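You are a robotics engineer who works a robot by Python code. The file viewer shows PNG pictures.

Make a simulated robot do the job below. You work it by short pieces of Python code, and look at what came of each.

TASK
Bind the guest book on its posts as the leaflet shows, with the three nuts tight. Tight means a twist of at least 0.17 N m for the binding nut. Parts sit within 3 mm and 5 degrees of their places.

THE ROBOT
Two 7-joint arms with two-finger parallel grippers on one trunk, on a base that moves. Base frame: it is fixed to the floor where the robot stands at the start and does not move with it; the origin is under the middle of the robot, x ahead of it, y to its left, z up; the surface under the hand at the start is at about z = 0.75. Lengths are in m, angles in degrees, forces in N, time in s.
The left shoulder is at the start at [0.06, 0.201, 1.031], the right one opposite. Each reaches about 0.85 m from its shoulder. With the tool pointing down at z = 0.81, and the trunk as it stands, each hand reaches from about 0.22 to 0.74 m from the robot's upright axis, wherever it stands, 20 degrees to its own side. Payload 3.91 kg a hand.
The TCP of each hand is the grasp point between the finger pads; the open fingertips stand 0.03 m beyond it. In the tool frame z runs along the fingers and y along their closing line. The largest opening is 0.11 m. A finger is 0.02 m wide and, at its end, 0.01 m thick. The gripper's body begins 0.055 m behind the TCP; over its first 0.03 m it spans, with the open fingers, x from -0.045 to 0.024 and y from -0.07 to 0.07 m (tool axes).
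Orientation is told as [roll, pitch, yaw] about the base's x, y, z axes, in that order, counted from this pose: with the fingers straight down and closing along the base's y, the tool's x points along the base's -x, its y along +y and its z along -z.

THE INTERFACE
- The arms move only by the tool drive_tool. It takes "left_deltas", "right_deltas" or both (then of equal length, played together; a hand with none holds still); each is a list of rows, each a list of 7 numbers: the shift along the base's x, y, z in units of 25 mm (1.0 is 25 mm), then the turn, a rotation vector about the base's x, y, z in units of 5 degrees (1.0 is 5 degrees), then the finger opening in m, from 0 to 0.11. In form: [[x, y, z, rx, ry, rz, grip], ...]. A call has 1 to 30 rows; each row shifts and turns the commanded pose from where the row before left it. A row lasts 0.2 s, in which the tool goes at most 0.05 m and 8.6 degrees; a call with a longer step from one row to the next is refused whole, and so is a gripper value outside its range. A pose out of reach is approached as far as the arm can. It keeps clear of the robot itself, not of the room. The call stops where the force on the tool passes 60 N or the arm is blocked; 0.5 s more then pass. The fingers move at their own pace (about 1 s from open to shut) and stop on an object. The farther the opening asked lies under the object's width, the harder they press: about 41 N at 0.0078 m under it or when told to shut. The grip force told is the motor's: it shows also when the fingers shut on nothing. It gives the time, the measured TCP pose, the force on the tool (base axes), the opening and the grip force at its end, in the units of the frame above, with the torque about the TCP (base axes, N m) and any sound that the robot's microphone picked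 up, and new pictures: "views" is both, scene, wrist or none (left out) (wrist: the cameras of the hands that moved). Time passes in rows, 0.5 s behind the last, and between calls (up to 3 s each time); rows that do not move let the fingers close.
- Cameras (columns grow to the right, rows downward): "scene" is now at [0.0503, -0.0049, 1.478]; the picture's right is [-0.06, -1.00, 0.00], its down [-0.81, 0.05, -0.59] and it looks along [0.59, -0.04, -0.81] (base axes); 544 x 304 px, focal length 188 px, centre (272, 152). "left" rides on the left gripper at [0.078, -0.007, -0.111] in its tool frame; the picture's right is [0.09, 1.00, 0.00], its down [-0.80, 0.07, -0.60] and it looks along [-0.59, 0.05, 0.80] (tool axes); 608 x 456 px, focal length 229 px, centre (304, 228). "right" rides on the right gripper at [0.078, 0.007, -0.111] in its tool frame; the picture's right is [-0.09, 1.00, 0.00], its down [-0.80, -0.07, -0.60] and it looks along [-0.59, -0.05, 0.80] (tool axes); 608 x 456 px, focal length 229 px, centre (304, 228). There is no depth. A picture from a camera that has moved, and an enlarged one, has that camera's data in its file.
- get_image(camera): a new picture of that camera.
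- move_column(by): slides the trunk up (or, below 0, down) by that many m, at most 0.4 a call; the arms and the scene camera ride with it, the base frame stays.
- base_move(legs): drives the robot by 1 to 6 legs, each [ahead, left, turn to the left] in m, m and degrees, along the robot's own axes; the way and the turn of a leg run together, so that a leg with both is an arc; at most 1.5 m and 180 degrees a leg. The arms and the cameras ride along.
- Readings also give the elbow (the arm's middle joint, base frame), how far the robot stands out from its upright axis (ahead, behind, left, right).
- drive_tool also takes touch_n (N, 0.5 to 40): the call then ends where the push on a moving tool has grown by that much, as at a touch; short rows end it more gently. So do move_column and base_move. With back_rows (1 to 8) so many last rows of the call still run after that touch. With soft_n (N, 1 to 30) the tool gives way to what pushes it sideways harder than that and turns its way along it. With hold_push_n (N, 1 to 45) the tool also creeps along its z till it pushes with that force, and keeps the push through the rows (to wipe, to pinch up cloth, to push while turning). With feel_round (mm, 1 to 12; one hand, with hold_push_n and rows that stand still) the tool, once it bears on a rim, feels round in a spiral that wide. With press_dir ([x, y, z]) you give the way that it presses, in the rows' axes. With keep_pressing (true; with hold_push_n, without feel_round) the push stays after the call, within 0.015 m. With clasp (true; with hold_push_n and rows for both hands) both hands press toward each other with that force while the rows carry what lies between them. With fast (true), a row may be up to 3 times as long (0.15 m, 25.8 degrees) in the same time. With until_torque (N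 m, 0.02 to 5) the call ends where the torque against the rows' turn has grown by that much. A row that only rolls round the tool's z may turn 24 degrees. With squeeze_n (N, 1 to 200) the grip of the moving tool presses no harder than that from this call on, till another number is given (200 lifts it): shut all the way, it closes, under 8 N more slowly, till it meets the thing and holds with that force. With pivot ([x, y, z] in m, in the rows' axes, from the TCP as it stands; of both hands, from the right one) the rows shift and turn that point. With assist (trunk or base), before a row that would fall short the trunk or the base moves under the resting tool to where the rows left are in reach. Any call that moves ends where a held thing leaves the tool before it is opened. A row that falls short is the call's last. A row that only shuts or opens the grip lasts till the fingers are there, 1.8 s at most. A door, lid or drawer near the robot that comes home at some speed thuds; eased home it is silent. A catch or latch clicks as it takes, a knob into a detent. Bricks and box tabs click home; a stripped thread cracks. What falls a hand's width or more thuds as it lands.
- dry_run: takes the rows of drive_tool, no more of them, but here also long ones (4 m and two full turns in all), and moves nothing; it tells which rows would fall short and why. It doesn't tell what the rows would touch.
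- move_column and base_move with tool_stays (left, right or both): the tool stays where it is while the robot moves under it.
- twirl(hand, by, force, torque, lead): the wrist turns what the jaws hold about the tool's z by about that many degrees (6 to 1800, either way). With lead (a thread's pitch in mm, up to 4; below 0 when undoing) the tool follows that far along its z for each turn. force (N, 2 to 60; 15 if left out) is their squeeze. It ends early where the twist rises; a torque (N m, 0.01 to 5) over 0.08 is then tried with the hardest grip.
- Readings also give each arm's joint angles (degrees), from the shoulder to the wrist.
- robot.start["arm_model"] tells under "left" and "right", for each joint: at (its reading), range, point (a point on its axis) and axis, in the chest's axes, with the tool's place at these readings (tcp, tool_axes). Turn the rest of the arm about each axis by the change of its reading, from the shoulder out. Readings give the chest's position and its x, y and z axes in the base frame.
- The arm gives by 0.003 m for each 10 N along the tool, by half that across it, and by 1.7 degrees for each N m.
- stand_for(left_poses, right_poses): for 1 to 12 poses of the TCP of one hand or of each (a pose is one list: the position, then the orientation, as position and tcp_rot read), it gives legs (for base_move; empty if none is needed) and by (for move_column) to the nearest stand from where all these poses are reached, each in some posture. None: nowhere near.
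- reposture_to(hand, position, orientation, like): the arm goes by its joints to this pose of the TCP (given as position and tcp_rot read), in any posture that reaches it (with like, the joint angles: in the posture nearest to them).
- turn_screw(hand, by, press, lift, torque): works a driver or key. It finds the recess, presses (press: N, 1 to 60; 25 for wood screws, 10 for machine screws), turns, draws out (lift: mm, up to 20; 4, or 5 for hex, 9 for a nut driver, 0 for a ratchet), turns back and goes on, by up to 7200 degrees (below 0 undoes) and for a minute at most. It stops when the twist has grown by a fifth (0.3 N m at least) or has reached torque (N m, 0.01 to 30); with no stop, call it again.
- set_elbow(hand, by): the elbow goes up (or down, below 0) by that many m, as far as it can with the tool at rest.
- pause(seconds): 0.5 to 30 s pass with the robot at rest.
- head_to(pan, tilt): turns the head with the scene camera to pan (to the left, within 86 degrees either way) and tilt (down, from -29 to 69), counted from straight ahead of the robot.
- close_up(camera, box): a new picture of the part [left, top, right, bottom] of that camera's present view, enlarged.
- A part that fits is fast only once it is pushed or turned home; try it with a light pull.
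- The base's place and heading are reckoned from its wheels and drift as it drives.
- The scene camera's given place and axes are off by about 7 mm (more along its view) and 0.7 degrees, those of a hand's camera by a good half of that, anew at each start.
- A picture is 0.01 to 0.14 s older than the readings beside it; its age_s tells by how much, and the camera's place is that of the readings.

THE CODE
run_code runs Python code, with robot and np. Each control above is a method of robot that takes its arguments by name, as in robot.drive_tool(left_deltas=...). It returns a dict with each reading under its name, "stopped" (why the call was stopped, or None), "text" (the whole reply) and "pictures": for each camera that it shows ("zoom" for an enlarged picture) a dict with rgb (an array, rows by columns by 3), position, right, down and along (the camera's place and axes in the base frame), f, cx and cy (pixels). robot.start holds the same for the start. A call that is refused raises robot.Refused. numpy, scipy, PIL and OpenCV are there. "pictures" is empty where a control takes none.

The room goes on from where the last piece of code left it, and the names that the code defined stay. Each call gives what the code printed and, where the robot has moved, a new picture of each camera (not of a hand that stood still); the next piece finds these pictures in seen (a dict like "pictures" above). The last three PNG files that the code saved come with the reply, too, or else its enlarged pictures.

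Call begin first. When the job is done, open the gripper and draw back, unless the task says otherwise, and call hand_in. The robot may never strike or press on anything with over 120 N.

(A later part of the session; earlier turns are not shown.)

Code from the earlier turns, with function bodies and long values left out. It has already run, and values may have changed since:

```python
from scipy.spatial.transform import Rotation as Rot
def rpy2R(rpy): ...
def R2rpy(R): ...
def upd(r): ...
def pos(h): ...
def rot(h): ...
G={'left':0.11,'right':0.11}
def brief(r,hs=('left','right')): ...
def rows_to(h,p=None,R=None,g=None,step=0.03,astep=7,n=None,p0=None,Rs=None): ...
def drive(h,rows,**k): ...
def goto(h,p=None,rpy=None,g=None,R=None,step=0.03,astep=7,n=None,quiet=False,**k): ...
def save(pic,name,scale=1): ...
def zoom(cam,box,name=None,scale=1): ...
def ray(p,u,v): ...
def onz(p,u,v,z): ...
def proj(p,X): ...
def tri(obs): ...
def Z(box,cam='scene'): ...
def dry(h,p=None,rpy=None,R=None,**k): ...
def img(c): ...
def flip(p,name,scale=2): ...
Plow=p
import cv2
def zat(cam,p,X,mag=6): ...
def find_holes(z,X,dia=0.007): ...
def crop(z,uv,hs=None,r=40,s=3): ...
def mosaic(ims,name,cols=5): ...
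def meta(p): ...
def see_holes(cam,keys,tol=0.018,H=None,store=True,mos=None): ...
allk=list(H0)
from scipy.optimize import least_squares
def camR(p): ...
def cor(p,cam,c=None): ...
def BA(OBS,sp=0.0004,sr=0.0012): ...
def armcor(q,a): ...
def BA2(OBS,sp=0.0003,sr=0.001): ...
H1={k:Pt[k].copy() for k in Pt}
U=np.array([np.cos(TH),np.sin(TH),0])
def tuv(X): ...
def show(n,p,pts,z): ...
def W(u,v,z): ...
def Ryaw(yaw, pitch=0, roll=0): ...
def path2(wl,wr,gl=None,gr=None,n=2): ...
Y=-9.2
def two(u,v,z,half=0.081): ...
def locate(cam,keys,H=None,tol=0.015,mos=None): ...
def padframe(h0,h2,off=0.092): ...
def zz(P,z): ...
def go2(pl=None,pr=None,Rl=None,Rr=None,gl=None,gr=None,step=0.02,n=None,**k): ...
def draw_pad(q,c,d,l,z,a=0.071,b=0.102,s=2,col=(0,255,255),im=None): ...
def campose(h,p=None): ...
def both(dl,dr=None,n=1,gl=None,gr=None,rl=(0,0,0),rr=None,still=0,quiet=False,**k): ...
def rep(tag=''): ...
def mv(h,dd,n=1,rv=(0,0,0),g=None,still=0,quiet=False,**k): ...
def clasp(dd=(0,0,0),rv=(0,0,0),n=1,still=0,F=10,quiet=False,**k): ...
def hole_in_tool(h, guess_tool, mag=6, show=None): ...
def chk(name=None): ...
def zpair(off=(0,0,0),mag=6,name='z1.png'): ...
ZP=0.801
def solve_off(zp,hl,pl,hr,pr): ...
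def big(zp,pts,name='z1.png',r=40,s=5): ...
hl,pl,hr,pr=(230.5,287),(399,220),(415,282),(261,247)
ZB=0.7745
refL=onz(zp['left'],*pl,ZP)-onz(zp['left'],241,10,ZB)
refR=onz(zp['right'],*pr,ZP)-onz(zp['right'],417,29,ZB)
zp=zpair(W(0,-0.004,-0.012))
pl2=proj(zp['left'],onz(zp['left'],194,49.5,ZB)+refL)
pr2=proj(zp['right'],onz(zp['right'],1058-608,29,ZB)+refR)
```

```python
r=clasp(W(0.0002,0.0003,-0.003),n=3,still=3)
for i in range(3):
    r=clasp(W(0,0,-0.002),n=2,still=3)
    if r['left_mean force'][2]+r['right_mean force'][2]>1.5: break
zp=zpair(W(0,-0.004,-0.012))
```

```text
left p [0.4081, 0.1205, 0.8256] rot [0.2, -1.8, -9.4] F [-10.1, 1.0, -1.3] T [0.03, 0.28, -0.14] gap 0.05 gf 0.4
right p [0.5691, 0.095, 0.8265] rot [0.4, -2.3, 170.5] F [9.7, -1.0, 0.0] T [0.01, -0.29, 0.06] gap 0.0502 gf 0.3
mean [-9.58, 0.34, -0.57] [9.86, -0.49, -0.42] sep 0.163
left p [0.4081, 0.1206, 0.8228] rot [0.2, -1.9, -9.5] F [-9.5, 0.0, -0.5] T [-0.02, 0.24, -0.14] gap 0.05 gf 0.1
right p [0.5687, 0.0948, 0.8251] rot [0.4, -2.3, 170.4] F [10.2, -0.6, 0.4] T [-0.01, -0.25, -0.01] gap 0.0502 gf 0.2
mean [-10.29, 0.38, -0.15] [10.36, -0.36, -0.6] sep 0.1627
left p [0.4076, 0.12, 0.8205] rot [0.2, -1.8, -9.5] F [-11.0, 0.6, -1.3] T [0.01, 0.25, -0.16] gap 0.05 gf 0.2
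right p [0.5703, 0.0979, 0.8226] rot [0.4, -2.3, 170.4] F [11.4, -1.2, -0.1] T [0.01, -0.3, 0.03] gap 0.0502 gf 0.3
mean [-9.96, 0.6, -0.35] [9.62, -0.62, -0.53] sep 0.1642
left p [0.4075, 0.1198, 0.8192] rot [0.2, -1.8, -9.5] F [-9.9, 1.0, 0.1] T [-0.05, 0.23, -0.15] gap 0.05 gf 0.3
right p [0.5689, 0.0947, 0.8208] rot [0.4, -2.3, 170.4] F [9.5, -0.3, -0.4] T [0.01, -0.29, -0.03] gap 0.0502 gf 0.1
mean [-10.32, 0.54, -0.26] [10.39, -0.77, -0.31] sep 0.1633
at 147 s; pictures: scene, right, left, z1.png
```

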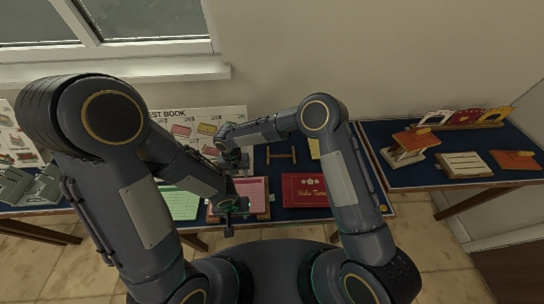

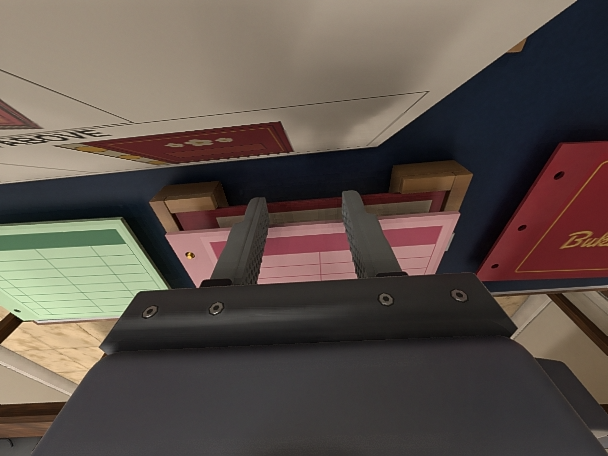

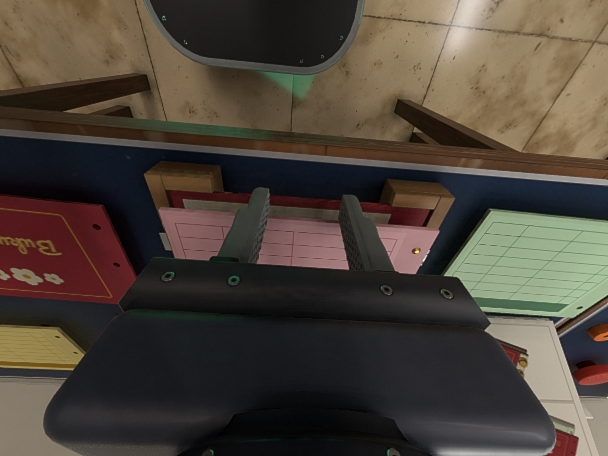

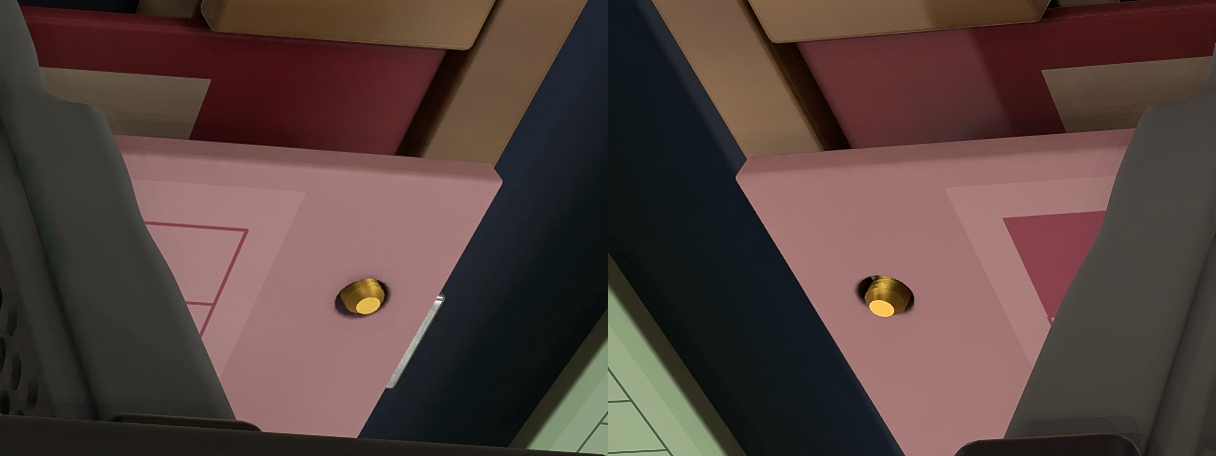

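```python
r=clasp(W(0,0,-0.011),n=8,still=3)
for i in range(5):
    r=clasp(W(0,0,-0.0015),n=2,still=3)
    if r['left_mean force'][2]+r['right_mean force'][2]>1.0: break
zp=zpair(W(0,-0.004,-0.012))
```

```text
left p [0.4063, 0.1207, 0.8093] rot [0.2, -1.8, -9.4] F [-9.6, 0.7, -0.4] T [-0.02, 0.27, -0.12] gap 0.05 gf 0.2
right p [0.5688, 0.0955, 0.8091] rot [0.4, -2.3, 170.4] F [9.2, -1.1, -0.3] T [-0.02, -0.26, 0.03] gap 0.0502 gf 0.6
mean [-10.17, 1.31, -0.55] [10.32, -1.25, -0.36] sep 0.1644
left p [0.4066, 0.1213, 0.8068] rot [0.2, -1.8, -9.4] F [-9.6, 0.5, -1.0] T [-0.05, 0.31, -0.16] gap 0.05 gf 0.7
right p [0.5681, 0.094, 0.8078] rot [0.4, -2.3, 170.4] F [11.2, -0.6, -0.6] T [0.01, -0.27, 0.0] gap 0.0502 gf 0.1
mean [-10.55, 0.84, -0.44] [10.14, -1.05, -0.24] sep 0.1638
left p [0.407, 0.1206, 0.8048] rot [0.2, -1.8, -9.4] F [-9.8, 1.9, -0.4] T [-0.04, 0.28, -0.09] gap 0.05 gf 1.0
right p [0.5683, 0.0954, 0.8067] rot [0.4, -2.3, 170.4] F [10.4, -1.9, 0.2] T [0.09, -0.31, 0.05] gap 0.0502 gf 0.1
mean [-9.77, 0.94, -0.62] [9.64, -0.9, -0.26] sep 0.1633
left p [0.4076, 0.1205, 0.8031] rot [0.2, -1.8, -9.4] F [-9.6, 1.6, 0.4] T [0.0, 0.26, -0.12] gap 0.05 gf 0.4
right p [0.5687, 0.096, 0.803] rot [0.4, -2.3, 170.5] F [10.6, -2.1, 0.5] T [0.02, -0.27, 0.08] gap 0.0502 gf 0.1
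mean [-9.77, 1.06, -0.78] [9.99, -0.95, -0.37] sep 0.163
left p [0.407, 0.1199, 0.8029] rot [0.1, -1.9, -9.5] F [-10.6, 0.5, 0.4] T [-0.05, 0.25, -0.15] gap 0.05 gf 0.4
right p [0.5683, 0.0952, 0.802] rot [0.4, -2.3, 170.3] F [10.6, -0.4, -0.6] T [-0.03, -0.26, -0.02] gap 0.0502 gf 0.4
mean [-10.41, 0.85, 1.47] [11.07, -0.53, -0.57] sep 0.1632
left p [0.407, 0.1199, 0.8027] rot [0.1, -2.0, -9.5] F [-10.7, 3.4, 8.6] T [-0.02, 0.25, -0.16] gap 0.05 gf 0.7
right p [0.5684, 0.0951, 0.8015] rot [0.2, -2.4, 170.5] F [7.4, -0.2, 3.5] T [0.02, -0.16, 0.02] gap 0.0502 gf 0.4
mean [-10.69, 2.26, 8.57] [8.84, -0.28, 3.28] sep 0.1633
at 155 s; pictures: scene, right, left, z1.png
```

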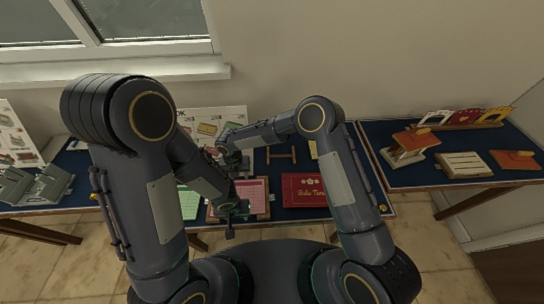

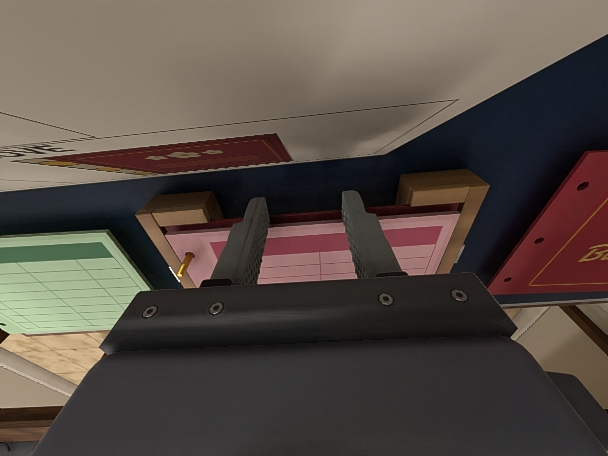

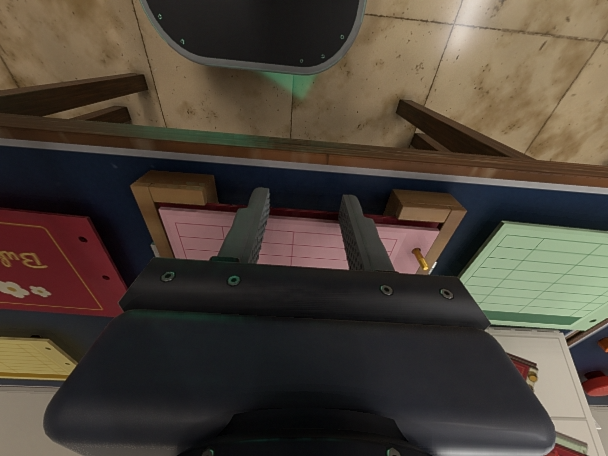

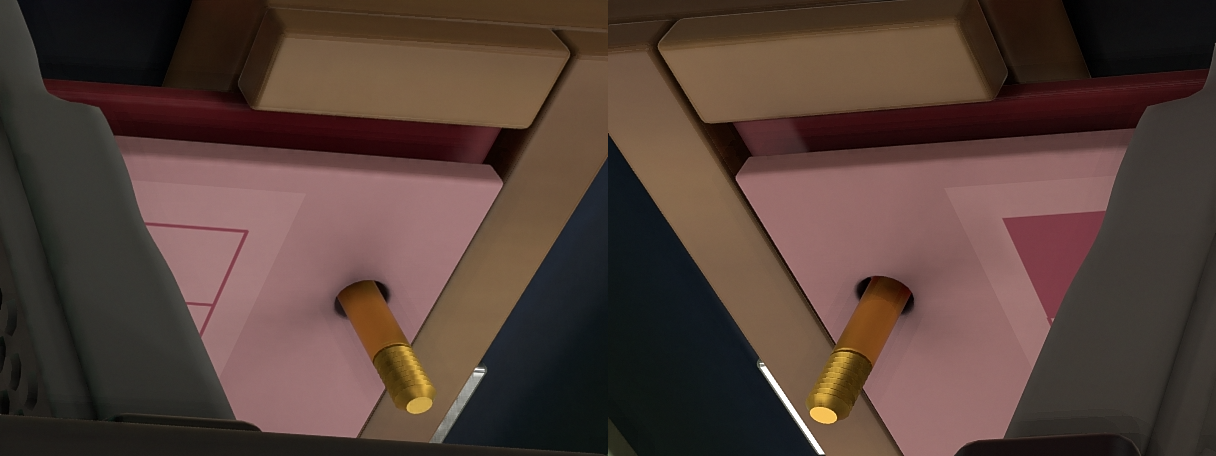

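```python
r=clasp(W(0,0,0.002),n=2,still=2)
r=both(-U*0.008,U*0.008,n=10,still=2); print(r['text'][-300:])
r=both([0,0,0.04],n=8,still=2)
zp=zpair(W(0,-0.004,-0.045),mag=4)
```

```text
left p [0.407, 0.1195, 0.8028] rot [0.0, -2.3, -9.4] F [-9.6, 2.1, 0.8] T [-0.06, 0.24, -0.14] gap 0.05 gf 0.6
right p [0.5685, 0.0949, 0.8019] rot [0.4, -2.3, 170.3] F [8.7, -0.8, -1.1] T [0.06, -0.29, 0.07] gap 0.0502 gf 0.1
mean [-9.83, 0.47, 1.19] [9.52, -0.6, -0.31] sep 0.1634
left p [0.4007, 0.1178, 0.803] rot [0.0, -2.8, -9.0] F [-0.4, 0.3, 0.0] T [0.01, 0.01, 0.03] gap 0.0501 gf 0.0
right p [0.5711, 0.0969, 0.8027] rot [0.5, -3.1, 170.7] F [-1.4, 0.5, 1.8] T [0.06, 0.07, 0.02] gap 0.0502 gf 0.0
.0, -70.0]
trunk travel left (down, up): [-0.475, 0.115]
robot x, y, heading: [0.1201, 0.0398, -9.2]
stands out: [0.552, 0.287, 0.299, 0.293]
chest position: [0.1174, 0.0407, 1.0301]
chest axes: [[0.987, -0.1604, -0.0017], [0.1604, 0.987, -0.0004], [0.0018, 0.0001, 1.0]]
head pan, tilt: [-3.6, 53.7]
left p [0.3996, 0.1208, 0.8421] rot [0.0, -2.8, -9.0] F [0.7, -0.3, -0.2] T [-0.01, 0.02, 0.03] gap 0.0501 gf 0.0
right p [0.5722, 0.0947, 0.8423] rot [0.6, -3.1, 170.6] F [-0.5, -0.7, 0.3] T [0.01, -0.02, 0.0] gap 0.0502 gf 0.0
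at 162 s; pictures: scene, right, left, z1.png
```

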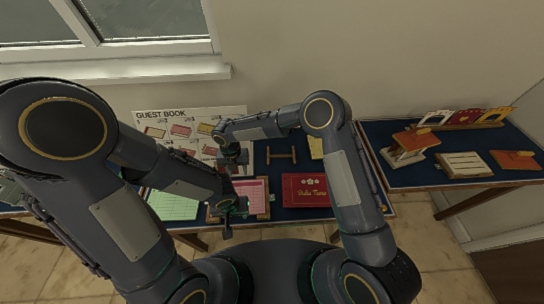

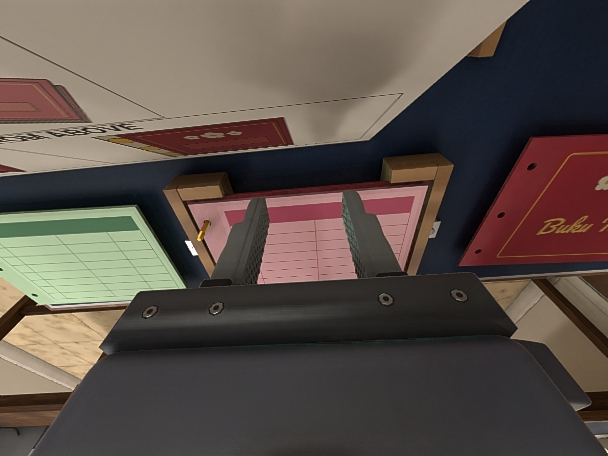

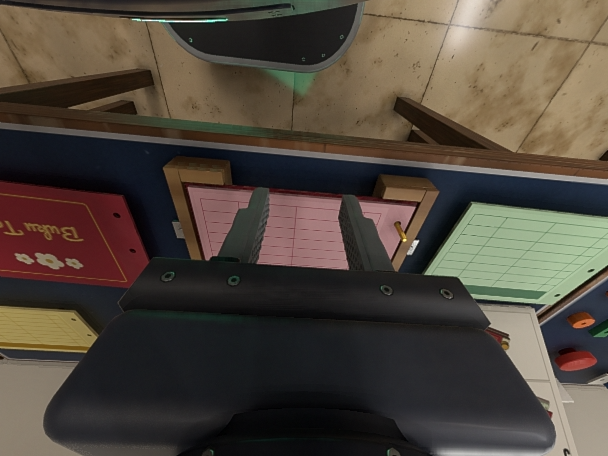

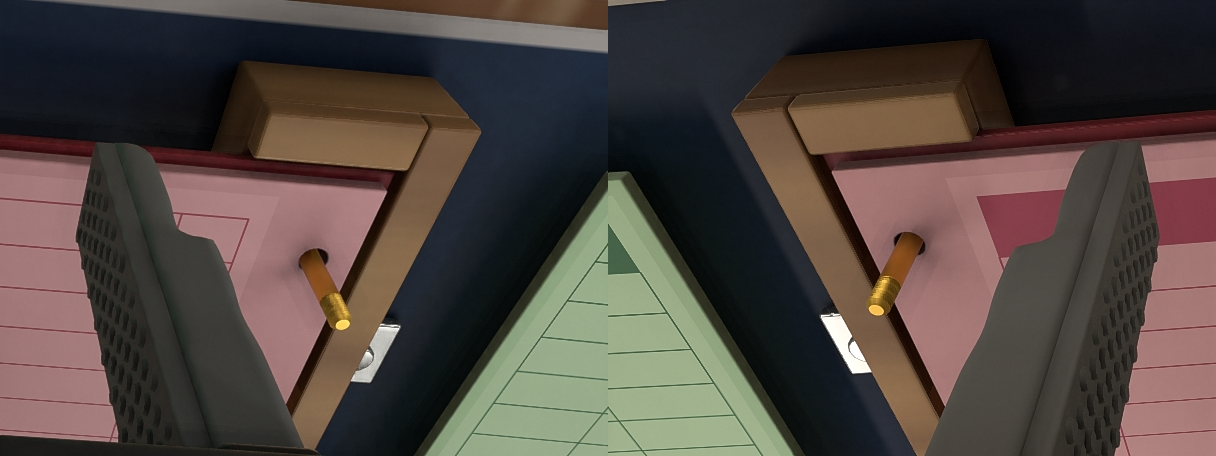

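```python
goto('right',W(0.555,0.0,0.87),R=Ryaw(Y+180,-3),step=0.02)
goto('right',W(0.58,-0.15,0.90),R=Ryaw(Y+90,-3),g=0.04)
r=goto('left',W(0.47,0.20,0.90),R=Ryaw(Y,-3),g=0.11,step=0.02)
r=goto('left',W(0.47,0.16,0.90),R=Ryaw(Y-90,-3)); print(r['left_joint angles'],r['right_joint angles'])
q=cor(zoom('scene',[350,90,480,180]),'scene'); save(q,'z1.png',2)
save(zoom('scene',[190,160,290,230]),'z2.png',2)
```

```text
right p [0.5499, -0.0914, 0.869] rot [-0.2, -3.0, 171.0] F [0.6, -0.7, -0.2] T [0.03, -0.01, -0.01] gap 0.0502 gf 0.1
right p [0.546, -0.2379, 0.9005] rot [0.0, -2.9, 80.7] F [-0.4, 0.2, 0.3] T [0.0, 0.0, -0.02] gap 0.0399 gf 0.1
left p [0.4961, 0.1232, 0.9017] rot [0.0, -2.8, -9.1] F [1.5, 0.0, 0.3] T [-0.03, -0.07, 0.0] gap 0.1101 gf 0.1
left p [0.4907, 0.0817, 0.8978] rot [-0.1, -3.0, -99.5] F [-0.4, -0.1, 0.2] T [0.03, -0.01, 0.01] gap 0.1101 gf 0.1
[-0.6, 29.0, 23.6, 120.5, -38.7, 46.5, -37.8] [4.0, 31.9, 7.4, 100.6, -27.2, 51.6, -69.8]
at 173 s; pictures: scene, right, left, z1.png, z2.png
```

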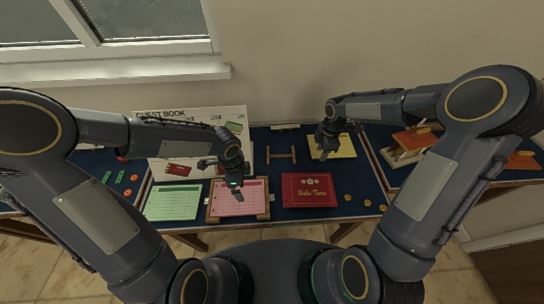

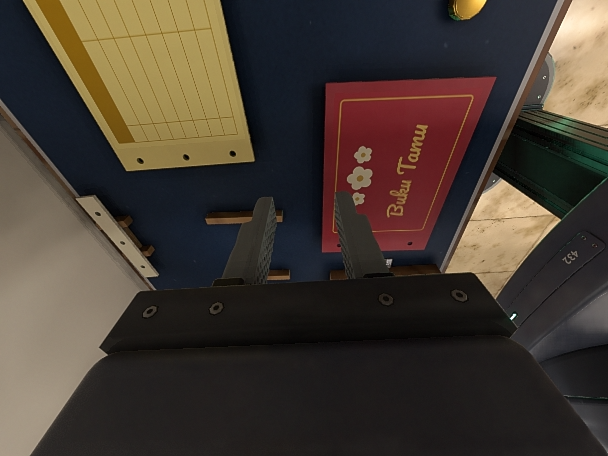

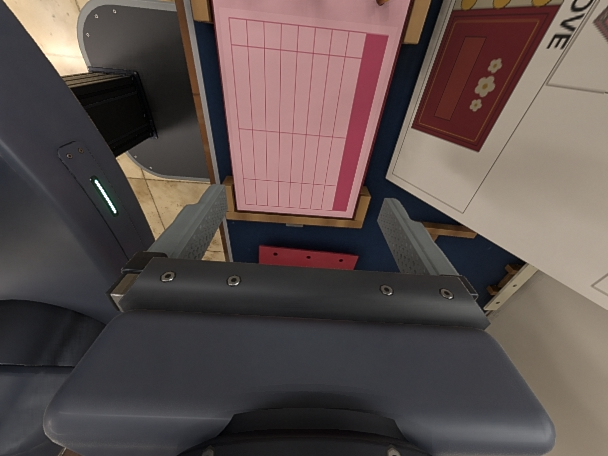

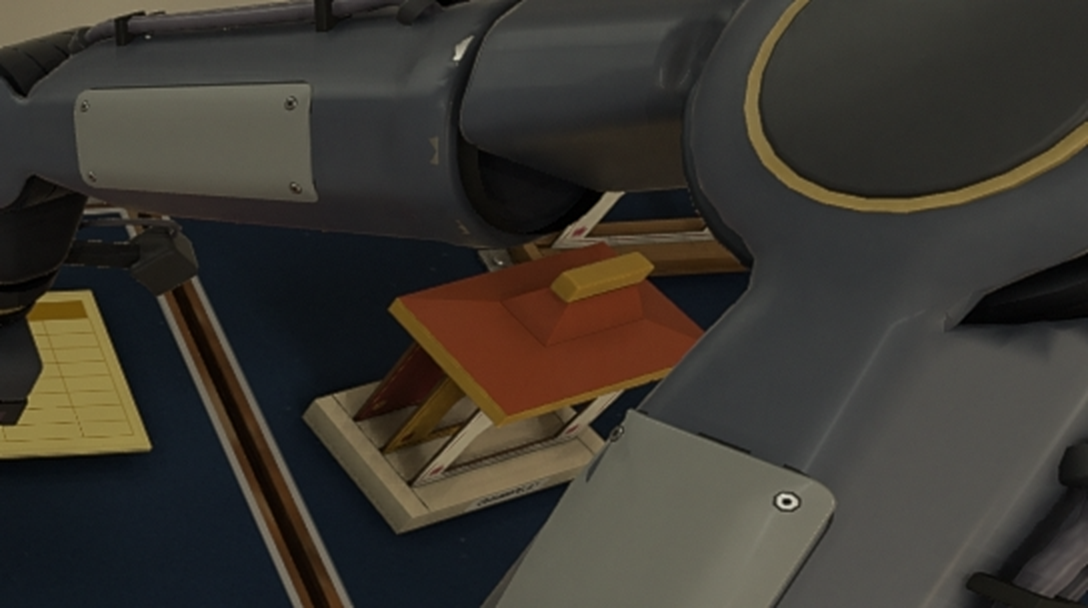

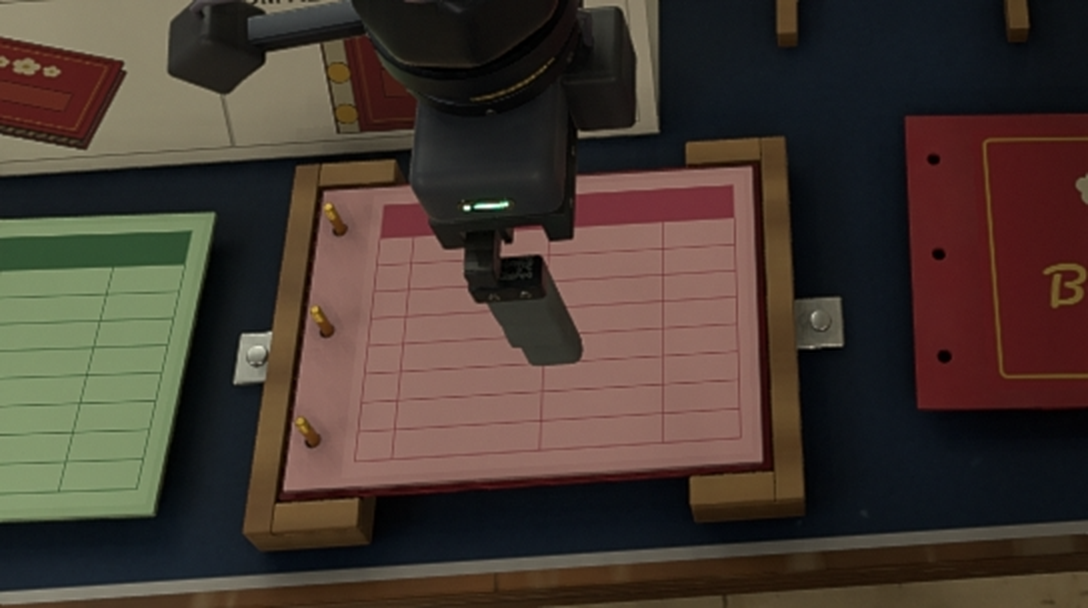

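```python
print('house base',tuv(onz(q,305/2,415/2,0.755)),tuv(onz(q,400/2,530/2,0.752)))
for z_ in (0.85,0.88,0.91): print(z_,tuv(onz(q,390/2,305/2,z_)),tuv(onz(q,500/2,420/2,z_)))
X,e=tri([(q,390/2,305/2),(cor(Plow,'right'),608-1036/2,456-420/2)]);print('roof corner',tuv(X),e)
r=upd(robot.base_move(legs=[[0,-0.15,0]])); print(r['robot x, y, heading'],r['stopped'])
for cam in ('left','right','scene'):
    L,o=locate(cam,[k for k in allk if k[0]!='p'],tol=0.03 if cam=='scene' else 0.02)
    print(cam,{k:np.round(tuv(L[k]-H1[k])[:2]*1000,1) for k in L})
save(img('scene'),'z1.png',2)
```

```text
house base [ 0.658  -0.4659  0.755 ] [ 0.5643 -0.4926  0.752 ]
0.85 [ 0.6746 -0.4854  0.85  ] [ 0.5806 -0.5109  0.85  ]
0.88 [ 0.6499 -0.4593  0.88  ] [ 0.5604 -0.4836  0.88  ]
0.91 [ 0.6253 -0.4332  0.91  ] [ 0.5403 -0.4563  0.91  ]
roof corner [ 0.657  -0.4673  0.8714] [array([0.5, 0. ]), array([ 0.5, -0.2])]
[0.0893, -0.1023, -9.0] None
left {'c0': array([-1.7,  1.6]), 'c1': array([-1.5,  1.7]), 'c2': array([-1.3,  1.7]), 'y2': array([0.1, 1. ]), 's0': array([1. , 1.3]), 's1': array([1. , 1.6])}
right {'y2': array([-3.5,  2.3]), 's0': array([-4.2,  2.2])}
scene {'c0': array([-1.6,  3. ]), 'c1': array([-1.4,  3. ]), 'c2': array([-1.4,  3.2]), 'y0': array([-1.,  3.]), 'y1': array([-1.2,  3.3]), 'y2': array([-1.2,  3.3]), 's0': array([-1.2,  3.7]), 's1': array([-1.2,  3.6]), 's2': array([-1.3,  3.7])}
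at 175 s; pictures: scene, right, left, z1.png
```

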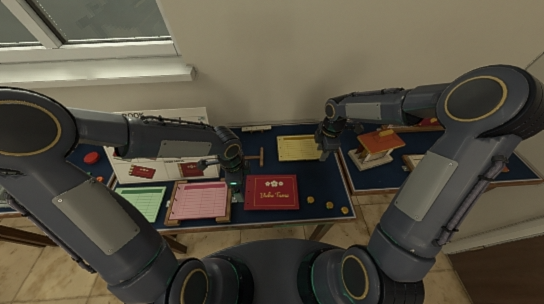

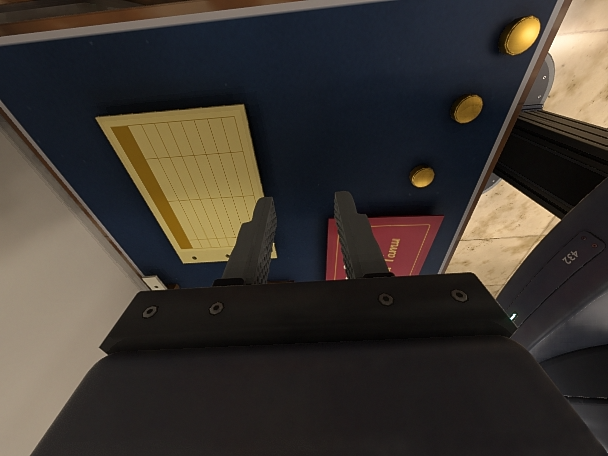

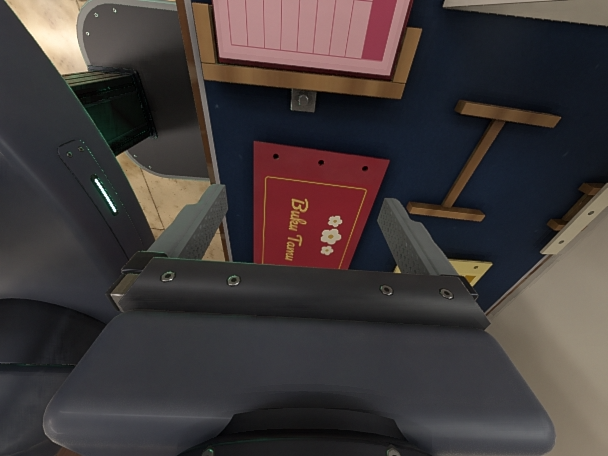

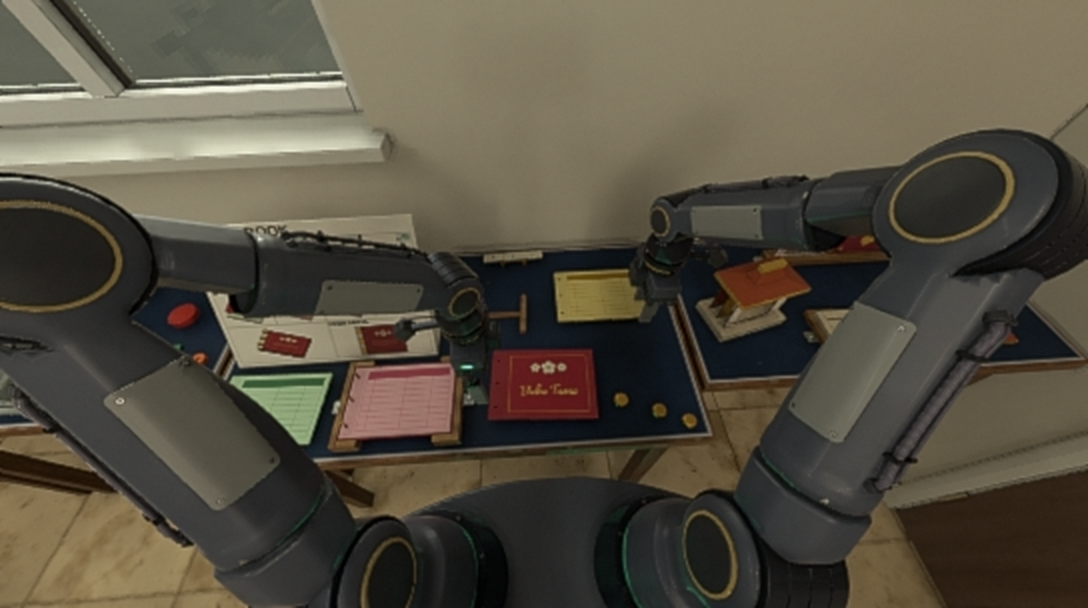

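```python
SH=W(-0.0013,0.0025,0)
c,d,l,yaw=padframe(H1['y0']+SH,H1['y2']+SH); print(tuv(c),yaw)
def est(h):
    P,R=campose(h); return (P+pos(h))/2,Rot.from_matrix([R,rot(h)]).mean().as_matrix()
def settle(h,P,R,g=None,step=0.02,**k):
    p0,Rs=est(h); r=drive(h,rows_to(h,P,R,g,step,p0=p0,Rs=Rs)+[[0,0,0,0,0,0,G[h] if g is None else g]],**k); brief(r,(h,)); return r
RL,RR=Ryaw(yaw-90,-3),Ryaw(yaw+90,-3)
PL,PR=c+l*0.119,c-l*0.119+d*0.008
goto('right',zz(PR,0.90),R=RR); goto('left',zz(PL,0.90),R=RL)
settle('left',zz(PL,0.82),RL); r=settle('right',zz(PR,0.82),RR,step=0.01,touch_n=4); print(r['left_joint angles'],r['right_joint angles'])
ims=[]
for h in('left','right'):
    q=cor(img(h),h); ims.append(draw_pad(q,c,d,l,0.768)[200:600])
L,o=locate('left',['y0','y1','y2']); print({k:np.round(tuv(L[k]-H1[k]-SH)[:2]*1000,1) for k in L})
mosaic(ims,'z1.png',1)
save(zoom('scene',[250,100,400,180]),'z2.png',2)
```

```text
[ 0.7012 -0.2405  0.7681] -9.86294915505759
right p [0.6402, -0.4661, 0.9014] rot [0.3, -3.1, 80.2] F [0.4, -1.1, -0.1] T [0.01, -0.03, 0.03] gap 0.0399 gf 0.0
left p [0.6738, -0.2301, 0.9032] rot [0.2, -2.9, -99.9] F [-0.2, 0.6, 0.9] T [0.02, -0.02, 0.02] gap 0.1101 gf 0.1
left p [0.6742, -0.2326, 0.8201] rot [0.2, -2.9, -99.9] F [-0.2, -0.1, 0.5] T [0.04, 0.03, 0.01] gap 0.1101 gf 0.1
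right p [0.6411, -0.4693, 0.8196] rot [0.3, -3.1, 80.2] F [0.8, -0.2, -0.1] T [0.0, 0.02, -0.01] gap 0.0399 gf 0.1
[-13.1, 73.8, 19.5, 53.5, -38.6, 66.2, -51.0] [11.7, 56.1, 6.6, 66.0, -26.5, 58.6, -83.5]
{'y0': array([-0.4,  0.2]), 'y1': array([-0.3,  0.3]), 'y2': array([-0.2,  0.3])}
at 185 s; pictures: scene, right, left, z1.png, z2.png
```

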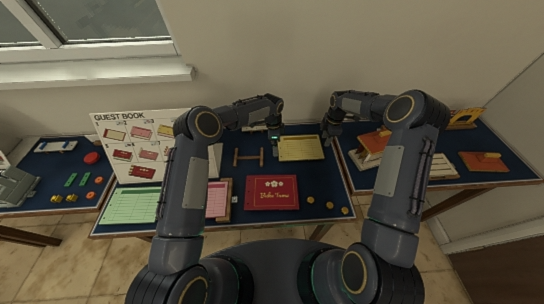

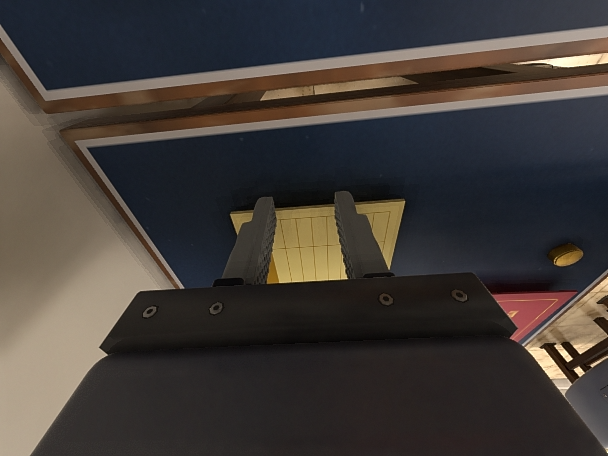

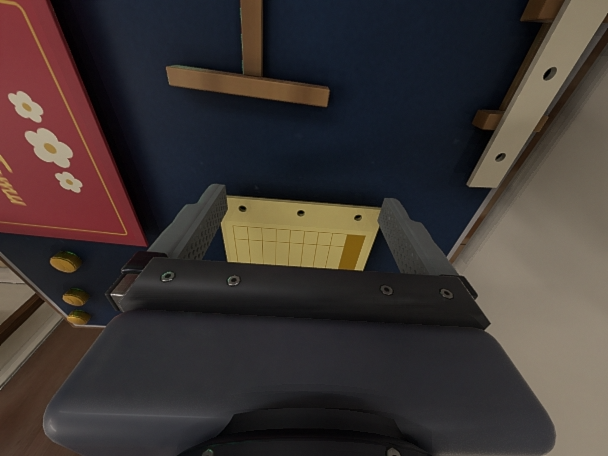

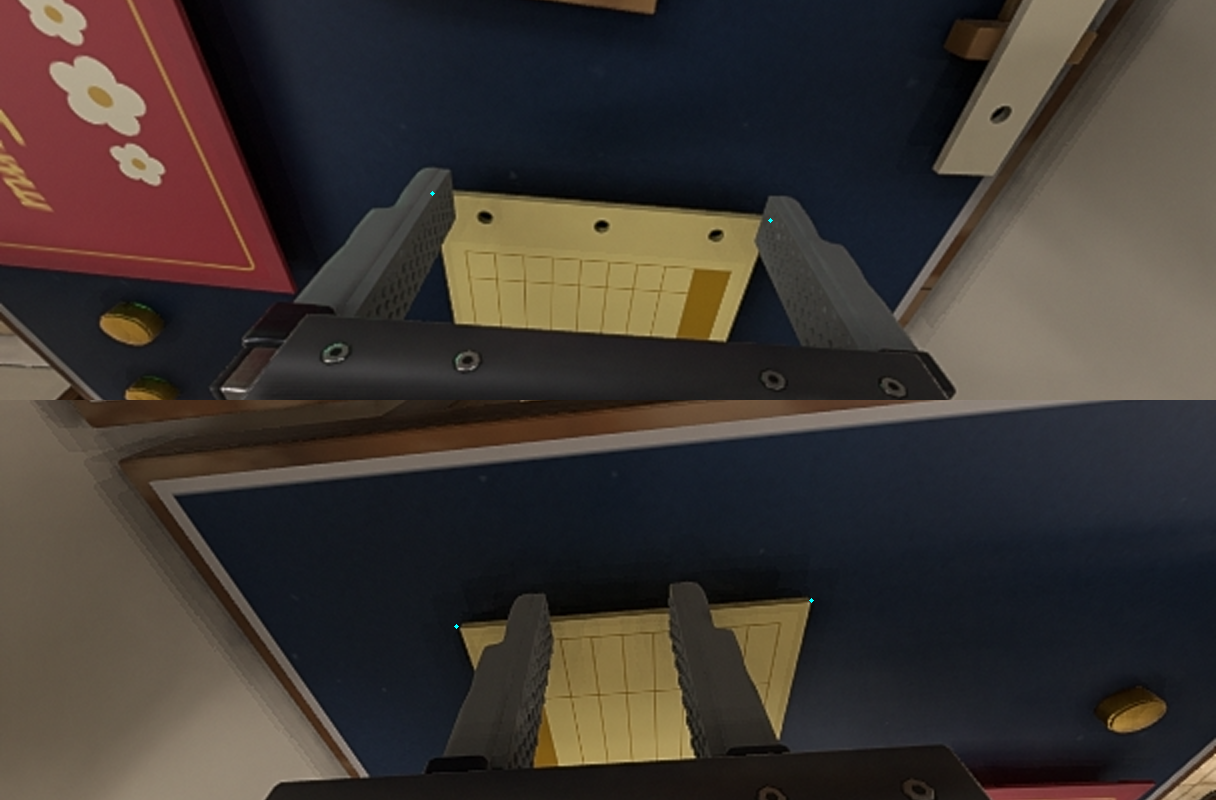

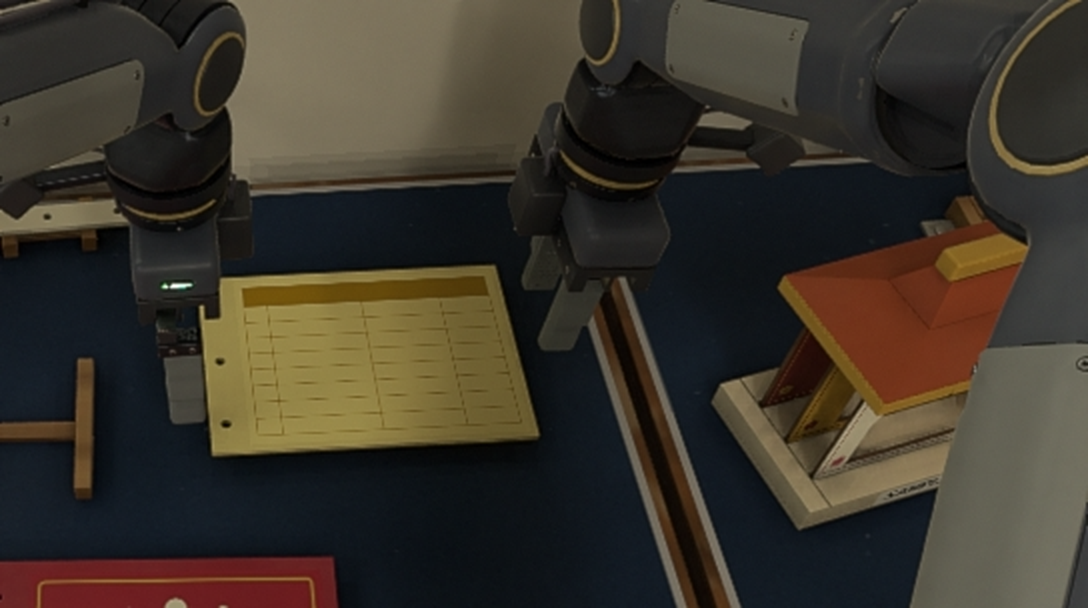

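```python
zl,zr=est('left')[0][2],est('right')[0][2]; print(zl,zr)
r=both([0,0,0.7892-zl],[0,0,0.790-zr],n=10,still=1,touch_n=3)
assert not r['stopped']
print(est('left')[0][2],est('right')[0][2])
r=clasp(n=1,still=12)
def holes3(h='left',off=-0.0215,zt=0.0215):
    out=[]
    for y in(-0.05,0,0.05):
        n_,z=hole_in_tool(h,[off,y,zt]); out.append(n_)
    print('holes',out); return out
h0=holes3()
r=clasp([0,0,0.012],n=6,still=4); h1=holes3()
save(img('scene'),'z1.png',2)
```

```text
0.8198762692121666 0.8196728585846725
left p [0.6732, -0.2338, 0.7888] rot [-0.4, -2.8, -100.1] F [-0.2, 0.4, 0.5] T [-0.01, 0.03, -0.01] gap 0.1101 gf 0.0
right p [0.6413, -0.4682, 0.7882] rot [0.3, -3.1, 80.2] F [0.0, 0.5, 0.0] T [-0.03, 0.04, -0.02] gap 0.0399 gf 0.1
0.7883694742455599 0.7884835979238933
left p [0.6749, -0.2397, 0.7884] rot [-0.5, -2.1, -100.1] F [0.3, 8.5, 0.9] T [0.22, -0.01, -0.15] gap 0.1101 gf 0.0
right p [0.6419, -0.4633, 0.7895] rot [0.3, -2.2, 80.0] F [-0.6, -9.7, 0.0] T [-0.24, 0.03, -0.01] gap 0.0399 gf 0.1
mean [0.5, 8.22, 0.52] [-0.67, -8.23, 0.29] sep 0.226
holes [array([-71.3867,  -0.8411]), array([-3.3795,  4.2508]), array([62.8064,  9.4402])]
left p [0.6753, -0.2397, 0.7987] rot [-0.4, -2.0, -100.1] F [1.4, 11.2, -0.7] T [0.24, -0.03, -0.1] gap 0.1101 gf 0.1
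right p [0.6424, -0.4638, 0.8006] rot [0.3, -2.2, 80.0] F [-1.7, -10.4, 0.2] T [-0.28, 0.05, -0.01] gap 0.0399 gf 0.0
mean [0.9, 9.85, -0.57] [-1.14, -9.89, -0.42] sep 0.2265
holes [array([-71.4034,  -0.8367]), array([-3.393 ,  4.2604]), array([62.8047,  9.4555])]
at 192 s; pictures: scene, right, left, z1.png
```

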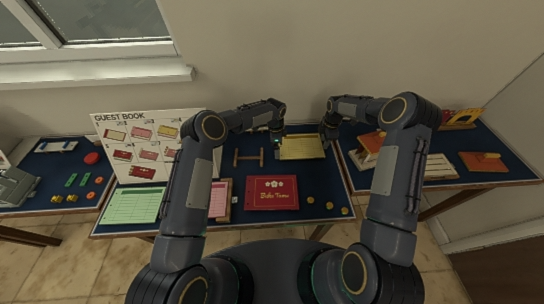

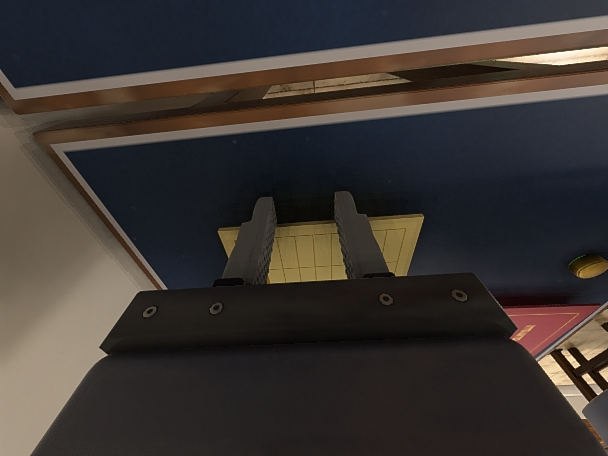

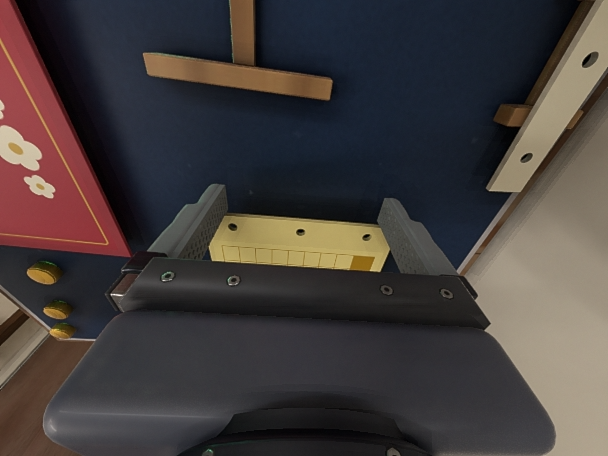

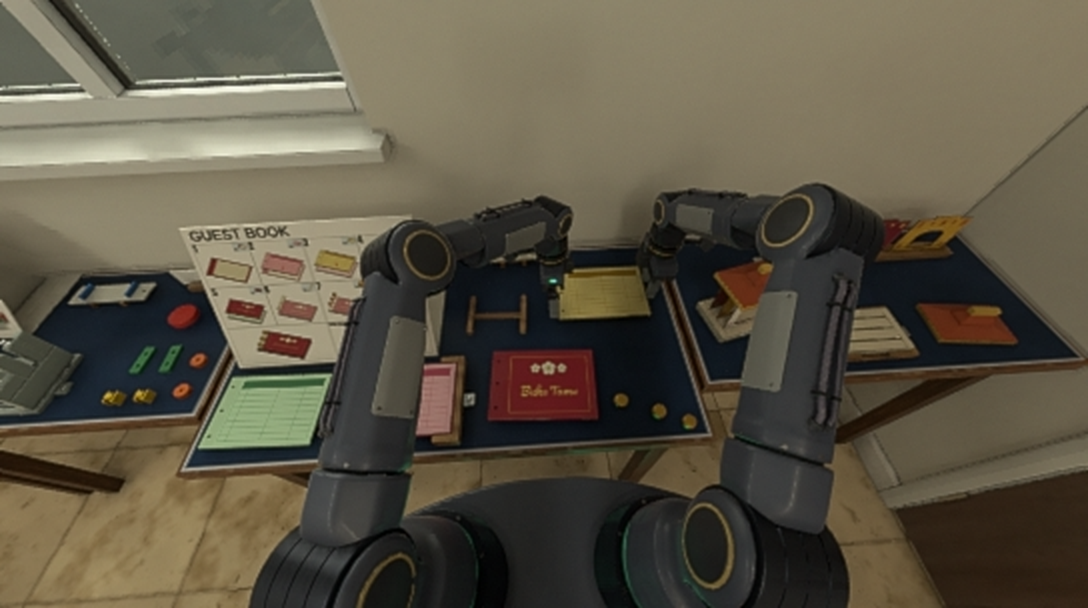

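```python
def dry2(ds):
    rows=lambda g:[[float(x) for x in list(np.array(dd)/3/0.025)+[0,0,0,g]] for dd in ds for i in range(3)]
    r=robot.dry_run(left_deltas=rows(G['left']),right_deltas=rows(G['right'])); print(r['text']); return r
r=dry2([W(0,0,0.035),W(-0.02,0.07,0),W(-0.215,0.04,0),W(0,0.317,0),W(0,0,-0.03)])
assert 'every row' in r['text']
r=clasp([0,0,0.035],n=8,still=1,quiet=True)
r=clasp(W(-0.02,0.07,0),n=15,still=2); holes3()
r=clasp(W(-0.215,0.04,0),rv=(0,0,0.7),n=28,still=2); holes3()
print(tuv((pos('left')+pos('right'))/2))
save(img('scene'),'z1.png',1)
```

```text
every row is in reach
left p [0.6644, -0.1675, 0.835] rot [-0.4, -2.1, -100.1] F [1.1, 10.0, -0.6] T [0.26, -0.11, -0.12] gap 0.1101 gf 0.0
right p [0.6323, -0.3906, 0.8358] rot [0.3, -2.1, 80.0] F [-1.1, -9.8, -0.5] T [-0.25, 0.06, 0.0] gap 0.0399 gf 0.2
mean [0.4, 10.8, -0.41] [-0.31, -10.53, -0.35] sep 0.2254
holes [array([-71.3556,  -0.8374]), array([-3.4009,  4.1961]), array([62.7562,  9.4212])]
left p [0.4542, -0.0943, 0.8365] rot [-0.3, -2.3, -99.5] F [1.8, 10.9, -0.3] T [0.26, 0.05, -0.02] gap 0.1101 gf 0.0
right p [0.428, -0.3174, 0.8371] rot [0.2, -2.1, 80.7] F [-1.8, -10.5, -0.9] T [-0.27, -0.09, -0.02] gap 0.0399 gf 0.0
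mean [1.49, 10.92, -0.57] [-1.52, -10.45, -0.41] sep 0.2246
holes [array([-71.1411,  -0.8764]), array([-3.2499,  4.14  ]), array([62.8458,  9.4204])]
[ 0.4683 -0.1327  0.8368]
at 204 s; pictures: scene, right, left, z1.png
```

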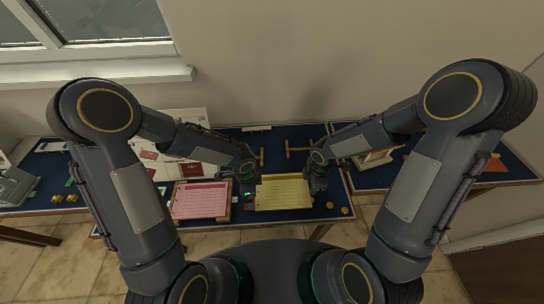

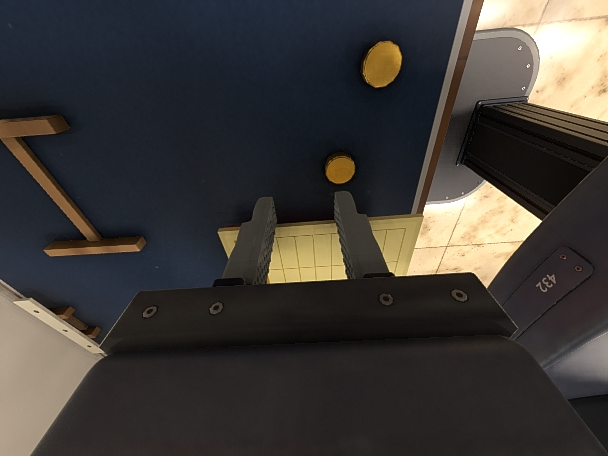

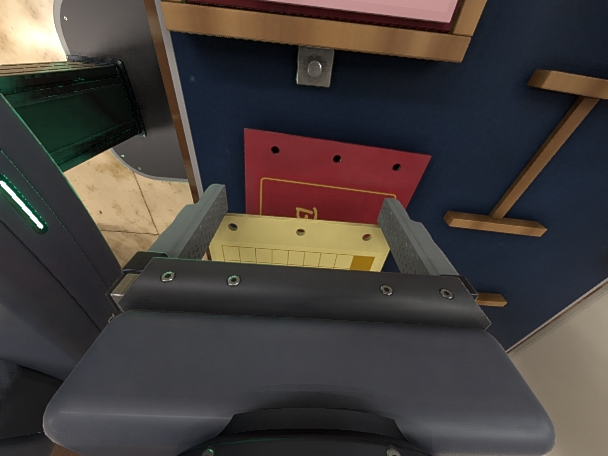

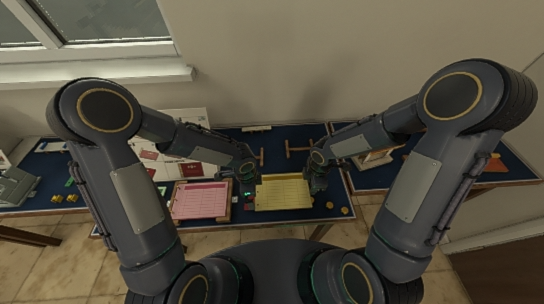

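```python
r=clasp(W(0,0.15,0),n=28,still=1); 
r=clasp(W(0,0.155,0),n=28,still=2); r=clasp(n=1,still=3)
print(tuv(est('left')[0]))
def zrow(h='left',off=-0.012,zt=0.028,mag=6,name='z1.png'):
    p=img(h); P,R=campose(h,p)
    zs=[cor(zat(h,cor(p,h),P+R@[off,y,zt],mag),h) for y in(-0.05,0,0.05)]
    mosaic([z['rgb'] for z in zs]+[p['rgb']],name,2); return zs
zs=zrow()
```

```text
left p [0.4816, 0.0556, 0.835] rot [-0.3, -2.4, -99.4] F [2.3, 9.9, -0.4] T [0.24, -0.07, -0.1] gap 0.1101 gf 0.0
right p [0.4519, -0.1706, 0.8362] rot [0.1, -2.1, 80.6] F [-1.3, -10.0, 0.3] T [-0.23, 0.07, -0.01] gap 0.0399 gf 0.1
mean None None sep 0.2281
left p [0.5065, 0.2084, 0.8378] rot [-0.2, -2.4, -99.4] F [0.8, 11.9, -1.0] T [0.25, -0.08, -0.15] gap 0.1101 gf 0.0
right p [0.4775, -0.0154, 0.8355] rot [0.1, -1.9, 80.5] F [-1.3, -10.1, -0.6] T [-0.25, 0.06, -0.01] gap 0.0399 gf 0.0
mean [0.36, 10.8, -0.65] [-0.71, -10.94, -0.6] sep 0.2257
left p [0.5063, 0.2089, 0.8375] rot [-0.2, -2.4, -99.3] F [0.3, 10.6, -0.8] T [0.21, -0.04, -0.11] gap 0.1101 gf 0.1
right p [0.4774, -0.015, 0.8355] rot [0.0, -2.0, 80.6] F [-0.8, -11.2, -0.5] T [-0.25, 0.03, -0.01] gap 0.0399 gf 0.0
mean [1.09, 10.04, -0.77] [-0.59, -9.85, -0.23] sep 0.2258
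[0.4669 0.287  0.8369]
at 217 s; pictures: scene, right, left, z1.png
```

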